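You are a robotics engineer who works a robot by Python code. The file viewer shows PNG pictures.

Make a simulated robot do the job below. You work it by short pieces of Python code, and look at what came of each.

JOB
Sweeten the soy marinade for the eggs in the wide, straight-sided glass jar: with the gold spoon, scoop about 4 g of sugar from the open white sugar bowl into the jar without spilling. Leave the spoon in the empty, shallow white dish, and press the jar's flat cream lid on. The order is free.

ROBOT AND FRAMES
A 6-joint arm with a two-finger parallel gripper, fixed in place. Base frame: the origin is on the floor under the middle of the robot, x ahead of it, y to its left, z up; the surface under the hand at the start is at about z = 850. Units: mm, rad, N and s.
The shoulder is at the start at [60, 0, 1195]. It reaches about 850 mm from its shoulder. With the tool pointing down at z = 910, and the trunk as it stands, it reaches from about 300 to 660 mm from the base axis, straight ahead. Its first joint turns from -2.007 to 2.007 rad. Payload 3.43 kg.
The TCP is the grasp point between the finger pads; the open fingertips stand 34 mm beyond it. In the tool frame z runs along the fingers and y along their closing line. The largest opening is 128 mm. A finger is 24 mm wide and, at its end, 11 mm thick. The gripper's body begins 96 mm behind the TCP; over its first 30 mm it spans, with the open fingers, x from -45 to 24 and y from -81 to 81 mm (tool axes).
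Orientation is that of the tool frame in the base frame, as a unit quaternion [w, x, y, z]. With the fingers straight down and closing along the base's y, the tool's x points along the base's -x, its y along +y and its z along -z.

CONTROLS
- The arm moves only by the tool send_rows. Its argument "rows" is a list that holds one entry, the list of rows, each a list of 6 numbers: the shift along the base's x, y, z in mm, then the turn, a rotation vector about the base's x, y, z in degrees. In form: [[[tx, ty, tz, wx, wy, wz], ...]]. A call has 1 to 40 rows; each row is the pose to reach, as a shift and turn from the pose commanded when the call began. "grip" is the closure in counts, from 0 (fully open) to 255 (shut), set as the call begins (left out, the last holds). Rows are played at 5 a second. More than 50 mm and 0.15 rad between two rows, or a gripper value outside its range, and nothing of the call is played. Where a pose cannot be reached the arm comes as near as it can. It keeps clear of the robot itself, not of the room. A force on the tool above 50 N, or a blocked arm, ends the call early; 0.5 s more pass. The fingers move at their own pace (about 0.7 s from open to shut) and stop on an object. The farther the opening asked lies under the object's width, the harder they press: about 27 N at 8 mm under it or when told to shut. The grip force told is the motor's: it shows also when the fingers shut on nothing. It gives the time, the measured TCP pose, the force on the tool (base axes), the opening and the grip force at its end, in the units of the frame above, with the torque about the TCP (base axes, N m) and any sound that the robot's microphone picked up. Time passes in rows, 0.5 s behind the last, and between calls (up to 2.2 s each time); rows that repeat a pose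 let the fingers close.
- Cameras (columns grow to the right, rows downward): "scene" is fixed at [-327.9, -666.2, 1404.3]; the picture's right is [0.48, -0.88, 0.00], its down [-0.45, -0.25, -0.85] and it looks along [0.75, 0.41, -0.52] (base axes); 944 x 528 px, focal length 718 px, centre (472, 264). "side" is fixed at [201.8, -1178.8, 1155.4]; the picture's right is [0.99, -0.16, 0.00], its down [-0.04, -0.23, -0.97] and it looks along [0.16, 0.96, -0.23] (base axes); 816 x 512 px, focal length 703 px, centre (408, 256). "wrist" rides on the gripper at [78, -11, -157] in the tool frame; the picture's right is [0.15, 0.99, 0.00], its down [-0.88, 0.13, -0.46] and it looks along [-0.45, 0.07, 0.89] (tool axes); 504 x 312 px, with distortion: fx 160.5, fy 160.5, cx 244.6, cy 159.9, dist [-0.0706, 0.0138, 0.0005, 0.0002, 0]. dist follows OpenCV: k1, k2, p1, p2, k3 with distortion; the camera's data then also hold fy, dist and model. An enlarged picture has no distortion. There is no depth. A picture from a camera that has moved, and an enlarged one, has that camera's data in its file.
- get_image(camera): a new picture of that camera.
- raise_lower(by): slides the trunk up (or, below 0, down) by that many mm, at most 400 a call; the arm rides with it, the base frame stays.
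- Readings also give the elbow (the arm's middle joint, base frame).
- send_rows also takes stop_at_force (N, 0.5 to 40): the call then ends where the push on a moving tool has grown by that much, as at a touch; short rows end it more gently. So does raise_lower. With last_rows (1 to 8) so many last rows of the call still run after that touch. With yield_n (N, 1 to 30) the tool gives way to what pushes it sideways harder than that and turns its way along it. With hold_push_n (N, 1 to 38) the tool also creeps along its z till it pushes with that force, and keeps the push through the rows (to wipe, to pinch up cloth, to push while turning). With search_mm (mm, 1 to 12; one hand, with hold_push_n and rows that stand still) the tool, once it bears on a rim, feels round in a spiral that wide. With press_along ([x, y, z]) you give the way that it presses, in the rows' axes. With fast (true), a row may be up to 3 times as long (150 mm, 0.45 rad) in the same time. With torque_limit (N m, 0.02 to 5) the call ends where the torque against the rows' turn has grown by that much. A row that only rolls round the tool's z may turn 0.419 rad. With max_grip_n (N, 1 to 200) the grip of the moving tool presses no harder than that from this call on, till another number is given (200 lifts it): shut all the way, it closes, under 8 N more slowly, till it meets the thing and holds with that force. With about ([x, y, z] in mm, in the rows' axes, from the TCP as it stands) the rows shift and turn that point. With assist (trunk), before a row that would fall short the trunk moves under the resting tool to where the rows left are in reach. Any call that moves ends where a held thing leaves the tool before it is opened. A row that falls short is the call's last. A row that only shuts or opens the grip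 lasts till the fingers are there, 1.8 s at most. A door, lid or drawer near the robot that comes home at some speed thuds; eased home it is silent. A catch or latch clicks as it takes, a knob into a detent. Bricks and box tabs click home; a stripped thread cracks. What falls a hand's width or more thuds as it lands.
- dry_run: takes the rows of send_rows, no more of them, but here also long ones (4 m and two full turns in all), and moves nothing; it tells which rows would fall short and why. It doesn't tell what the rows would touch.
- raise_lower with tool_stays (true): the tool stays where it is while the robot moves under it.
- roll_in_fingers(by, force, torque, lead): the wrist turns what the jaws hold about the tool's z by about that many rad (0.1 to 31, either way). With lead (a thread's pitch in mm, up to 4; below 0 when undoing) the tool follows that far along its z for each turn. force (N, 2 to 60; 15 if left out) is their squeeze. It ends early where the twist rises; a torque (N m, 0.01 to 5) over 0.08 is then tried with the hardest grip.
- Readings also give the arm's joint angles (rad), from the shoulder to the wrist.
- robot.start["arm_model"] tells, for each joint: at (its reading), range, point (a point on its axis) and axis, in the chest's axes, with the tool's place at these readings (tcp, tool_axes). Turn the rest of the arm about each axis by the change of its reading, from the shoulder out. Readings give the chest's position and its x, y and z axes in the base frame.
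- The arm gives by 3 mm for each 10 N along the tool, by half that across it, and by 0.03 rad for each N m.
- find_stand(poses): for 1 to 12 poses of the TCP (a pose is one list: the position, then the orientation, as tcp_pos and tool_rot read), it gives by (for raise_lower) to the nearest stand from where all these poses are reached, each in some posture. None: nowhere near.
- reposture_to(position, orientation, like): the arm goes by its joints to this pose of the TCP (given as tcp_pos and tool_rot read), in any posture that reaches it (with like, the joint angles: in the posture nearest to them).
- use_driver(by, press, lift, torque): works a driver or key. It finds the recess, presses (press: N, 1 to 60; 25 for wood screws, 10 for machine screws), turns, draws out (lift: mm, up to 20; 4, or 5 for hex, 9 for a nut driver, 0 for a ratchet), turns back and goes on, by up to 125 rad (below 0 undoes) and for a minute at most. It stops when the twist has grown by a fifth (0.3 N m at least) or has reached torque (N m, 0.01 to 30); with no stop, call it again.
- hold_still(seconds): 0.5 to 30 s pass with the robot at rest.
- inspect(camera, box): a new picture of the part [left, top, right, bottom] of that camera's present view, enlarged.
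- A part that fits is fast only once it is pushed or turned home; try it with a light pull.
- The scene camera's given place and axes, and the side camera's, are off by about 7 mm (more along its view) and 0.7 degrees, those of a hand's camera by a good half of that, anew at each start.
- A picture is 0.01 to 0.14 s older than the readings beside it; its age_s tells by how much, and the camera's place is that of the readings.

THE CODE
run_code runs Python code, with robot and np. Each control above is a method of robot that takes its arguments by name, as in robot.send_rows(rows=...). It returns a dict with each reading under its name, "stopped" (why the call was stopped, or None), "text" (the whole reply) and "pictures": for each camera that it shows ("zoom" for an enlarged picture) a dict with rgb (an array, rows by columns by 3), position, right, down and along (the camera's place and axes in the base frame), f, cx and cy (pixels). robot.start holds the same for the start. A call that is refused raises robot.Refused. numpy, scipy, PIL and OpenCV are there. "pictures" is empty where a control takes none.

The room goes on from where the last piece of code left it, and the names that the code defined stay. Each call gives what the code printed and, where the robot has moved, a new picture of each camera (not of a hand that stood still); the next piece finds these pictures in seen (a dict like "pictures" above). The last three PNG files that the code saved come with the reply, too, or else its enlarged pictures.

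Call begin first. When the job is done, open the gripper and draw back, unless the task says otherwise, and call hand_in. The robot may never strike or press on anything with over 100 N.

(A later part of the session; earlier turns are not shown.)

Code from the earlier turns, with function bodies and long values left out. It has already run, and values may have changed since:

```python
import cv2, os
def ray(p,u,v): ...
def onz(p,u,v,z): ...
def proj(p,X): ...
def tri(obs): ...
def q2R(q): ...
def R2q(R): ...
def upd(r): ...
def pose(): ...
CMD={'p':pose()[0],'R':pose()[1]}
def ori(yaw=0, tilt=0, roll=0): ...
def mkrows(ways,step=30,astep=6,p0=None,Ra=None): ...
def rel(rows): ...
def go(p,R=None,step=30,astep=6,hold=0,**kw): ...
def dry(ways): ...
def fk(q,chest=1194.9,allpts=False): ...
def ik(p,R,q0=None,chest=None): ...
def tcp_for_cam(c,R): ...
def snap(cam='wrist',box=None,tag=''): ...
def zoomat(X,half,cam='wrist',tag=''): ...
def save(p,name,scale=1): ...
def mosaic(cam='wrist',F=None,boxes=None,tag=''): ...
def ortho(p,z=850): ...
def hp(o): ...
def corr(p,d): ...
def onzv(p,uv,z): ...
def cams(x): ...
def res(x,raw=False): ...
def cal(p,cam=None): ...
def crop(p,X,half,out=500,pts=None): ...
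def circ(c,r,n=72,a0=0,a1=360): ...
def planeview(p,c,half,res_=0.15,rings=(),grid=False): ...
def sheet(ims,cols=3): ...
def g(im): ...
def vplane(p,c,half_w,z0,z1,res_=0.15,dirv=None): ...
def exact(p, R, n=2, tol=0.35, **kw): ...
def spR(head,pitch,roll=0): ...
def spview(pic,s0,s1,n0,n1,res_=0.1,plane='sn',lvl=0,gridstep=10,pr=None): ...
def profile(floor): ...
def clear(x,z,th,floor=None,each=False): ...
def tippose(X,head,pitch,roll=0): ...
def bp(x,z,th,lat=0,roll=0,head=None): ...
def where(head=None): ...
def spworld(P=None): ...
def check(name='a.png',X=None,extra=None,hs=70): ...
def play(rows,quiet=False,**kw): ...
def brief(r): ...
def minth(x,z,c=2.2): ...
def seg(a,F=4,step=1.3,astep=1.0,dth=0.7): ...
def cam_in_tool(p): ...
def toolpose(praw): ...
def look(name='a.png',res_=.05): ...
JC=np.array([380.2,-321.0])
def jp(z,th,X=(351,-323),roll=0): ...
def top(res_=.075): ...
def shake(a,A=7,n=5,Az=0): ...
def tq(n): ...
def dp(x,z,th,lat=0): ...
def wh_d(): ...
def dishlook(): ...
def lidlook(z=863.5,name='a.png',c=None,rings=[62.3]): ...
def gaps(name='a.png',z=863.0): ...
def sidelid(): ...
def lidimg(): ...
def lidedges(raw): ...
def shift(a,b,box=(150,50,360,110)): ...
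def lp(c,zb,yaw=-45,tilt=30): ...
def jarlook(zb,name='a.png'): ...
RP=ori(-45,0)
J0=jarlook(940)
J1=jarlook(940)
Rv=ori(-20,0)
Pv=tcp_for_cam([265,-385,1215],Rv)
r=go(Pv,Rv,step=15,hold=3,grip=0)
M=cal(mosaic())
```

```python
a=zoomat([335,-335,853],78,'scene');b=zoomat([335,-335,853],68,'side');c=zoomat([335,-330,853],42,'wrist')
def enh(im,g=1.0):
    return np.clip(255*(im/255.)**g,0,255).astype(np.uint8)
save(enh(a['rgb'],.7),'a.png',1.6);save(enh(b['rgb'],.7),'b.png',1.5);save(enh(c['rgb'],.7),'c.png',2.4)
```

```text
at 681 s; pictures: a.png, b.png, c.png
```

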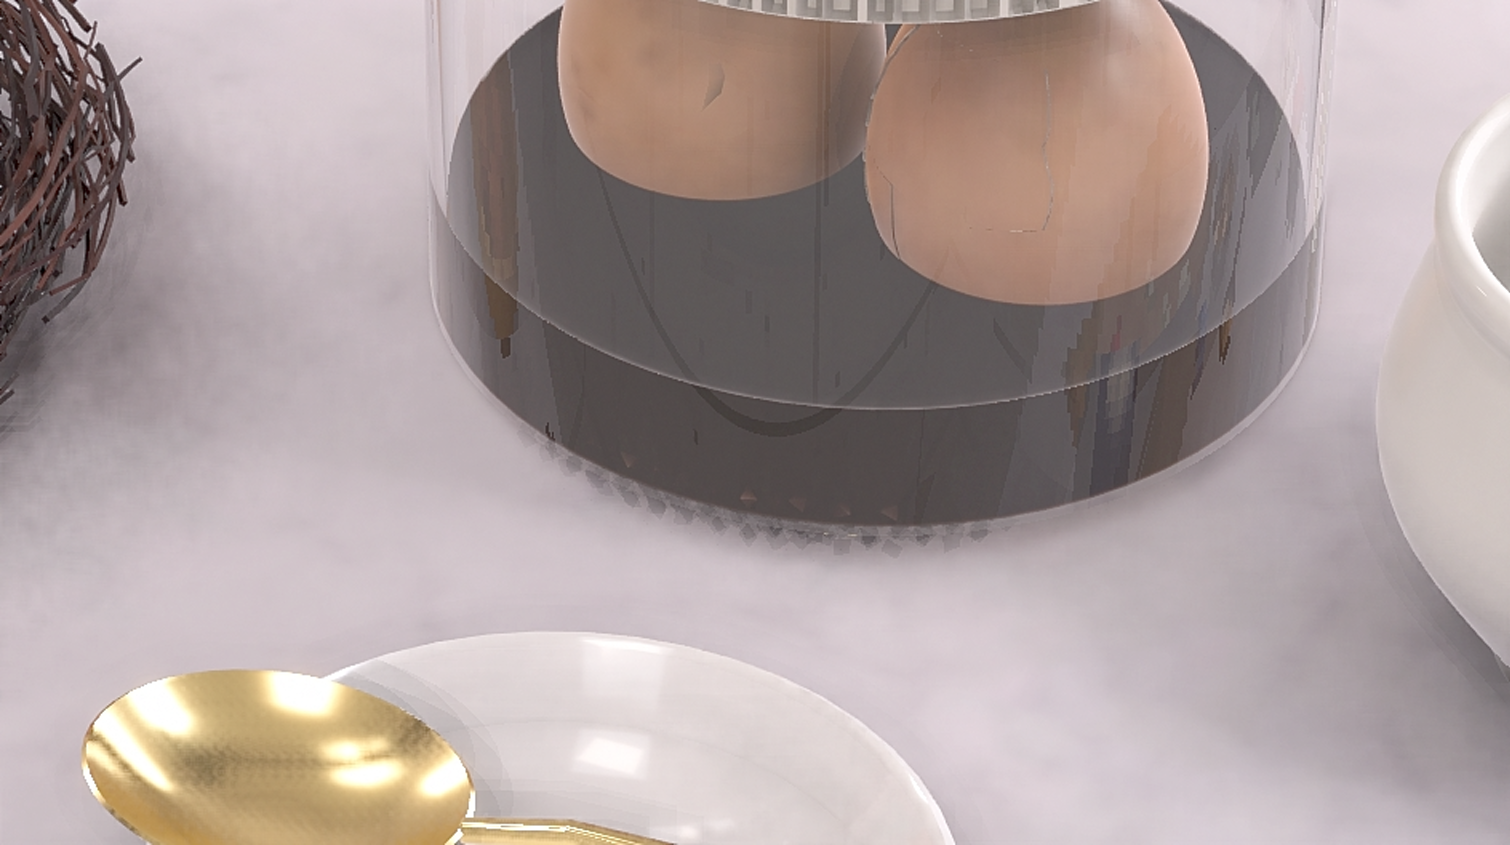

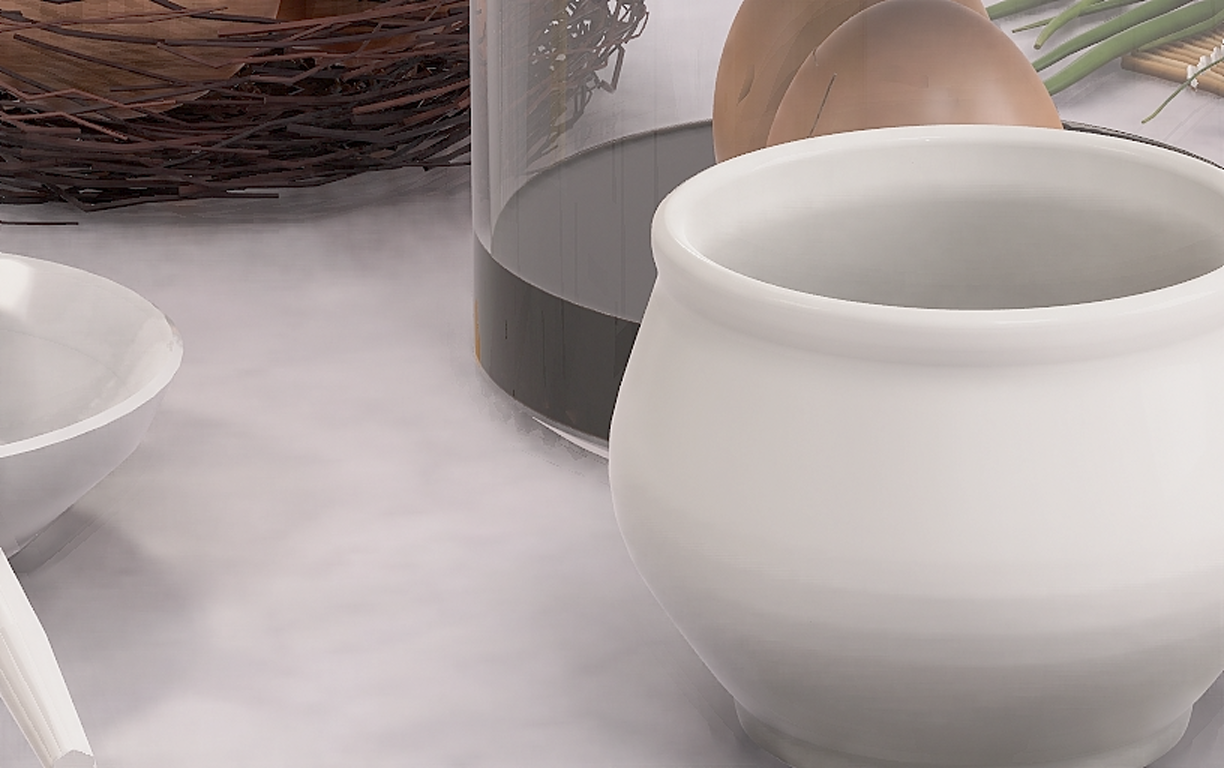

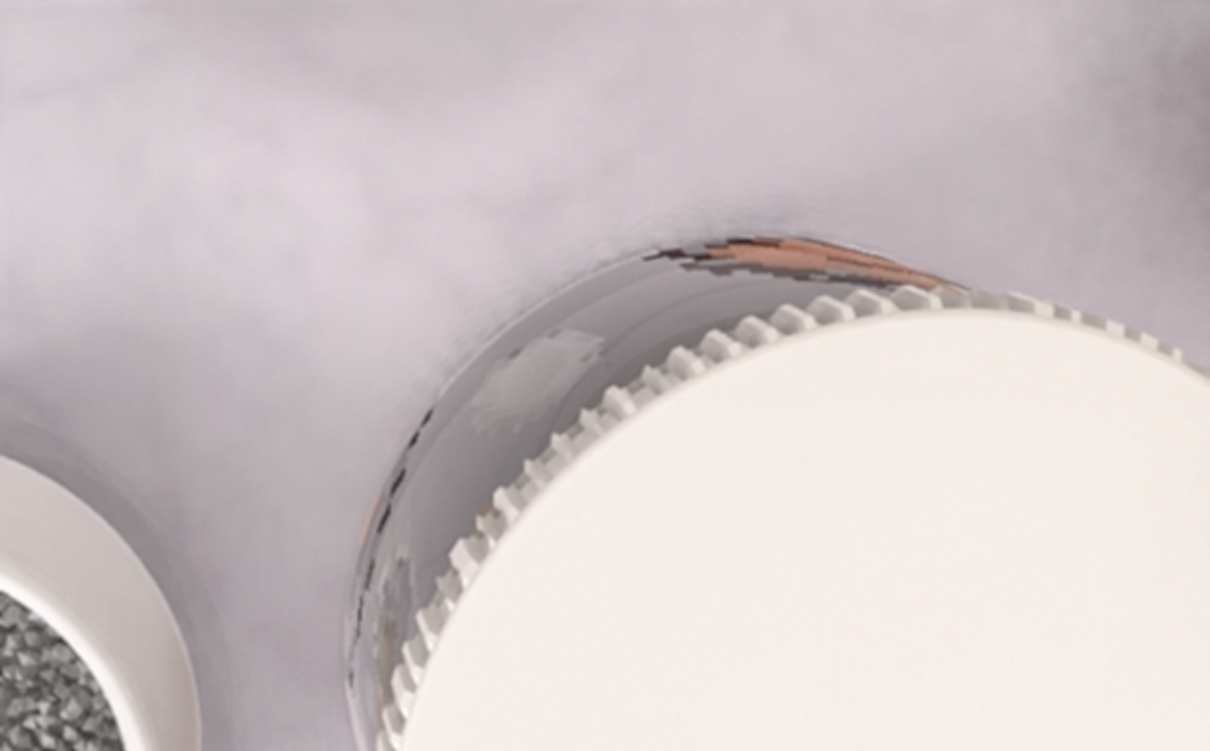

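```python
r=go([345,-280,1165],ori(-10,0),step=20,hold=2,grip=0)
r=upd(robot.hold_still(seconds=5));brief(r)
save(zoomat([310,-390,870],190,'scene'),'b.png',1.4)
```

```text
t 683.9 tcp [344.5, -280.2, 1162.7] F [-0.04, 0.32, -0.1] T [-0.02, -0.01, -0.01] gap 128.2 gf 0.0 J [0.778, 0.227, 0.0, 1.677, 0.0, 1.237, -0.611] chest 1198.8 stopped 
   err [-0.5 -0.2 -2.3] [0.   0.   0.24]
t 688.9 tcp [344.7, -280.2, 1162.7] F [0.12, 0.08, -0.01] T [0.01, -0.02, 0.03] gap 128.2 gf 0.0 J [0.778, 0.227, 0.0, 1.677, 0.0, 1.236, -0.611] chest 1198.8 stopped
at 689 s; pictures: scene, wrist, side, b.png
```

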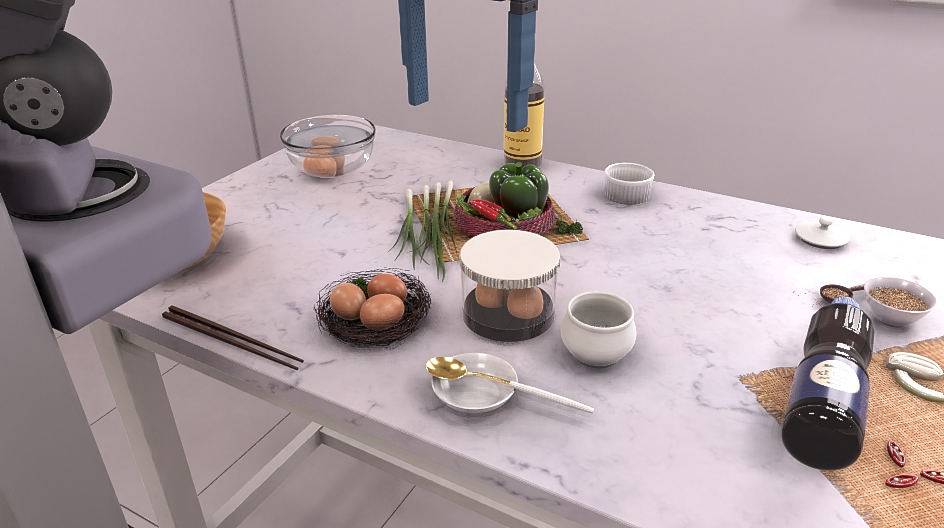

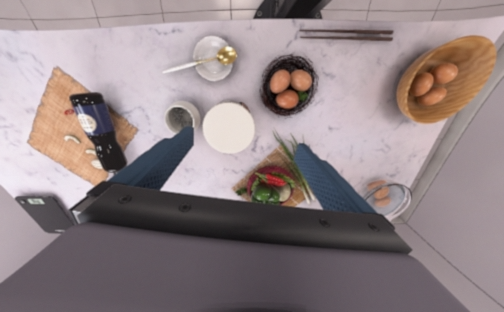

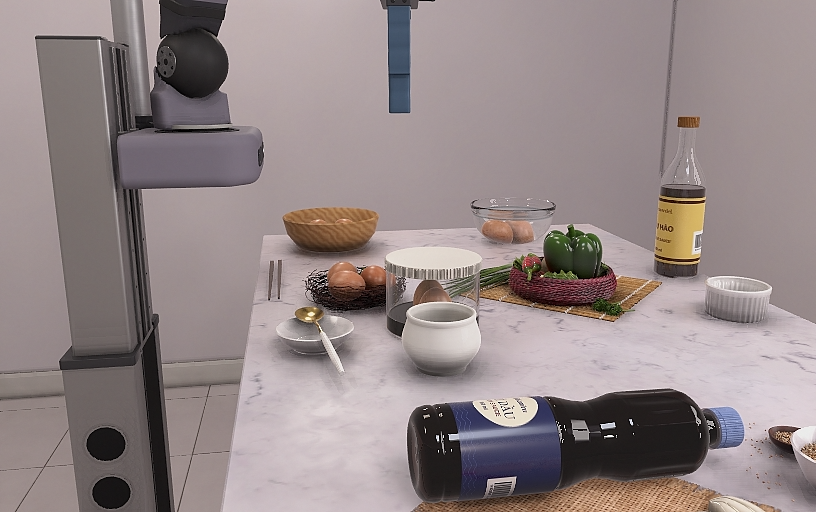

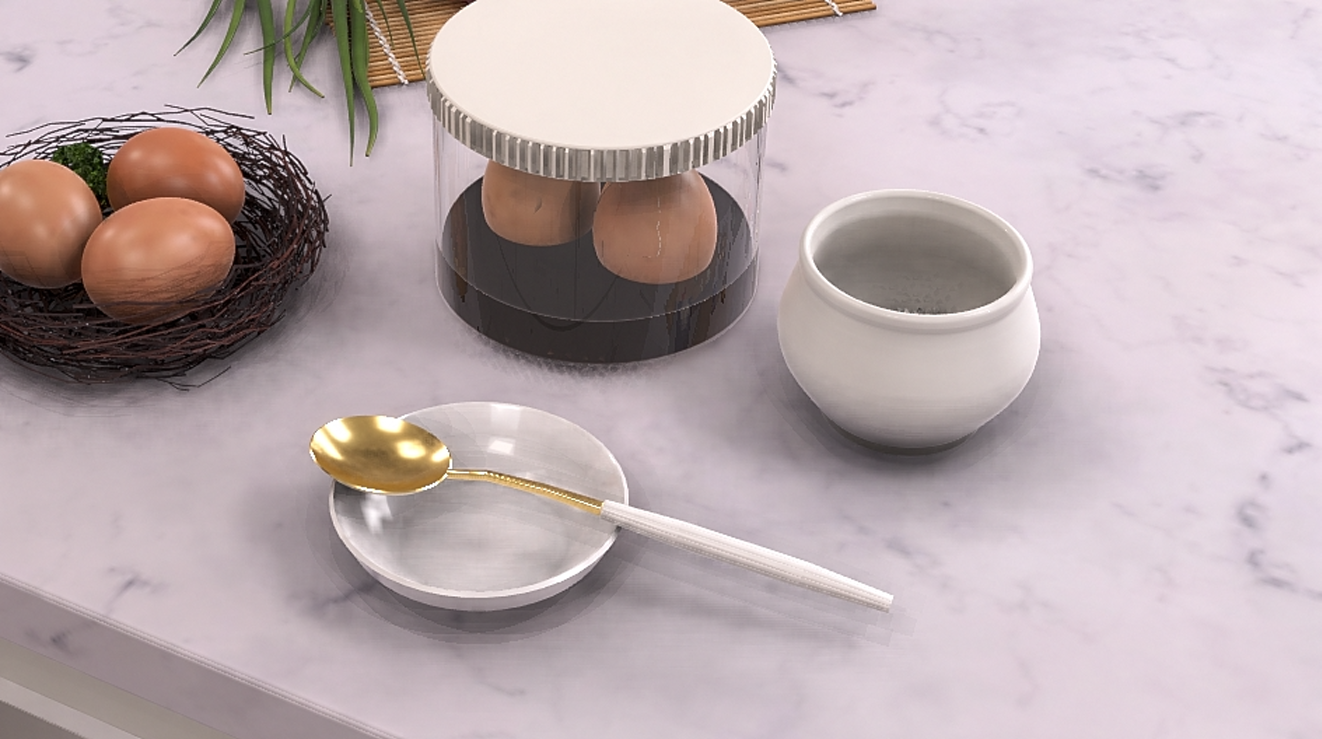

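Request:
hand_in()

```text
Handed in.
```

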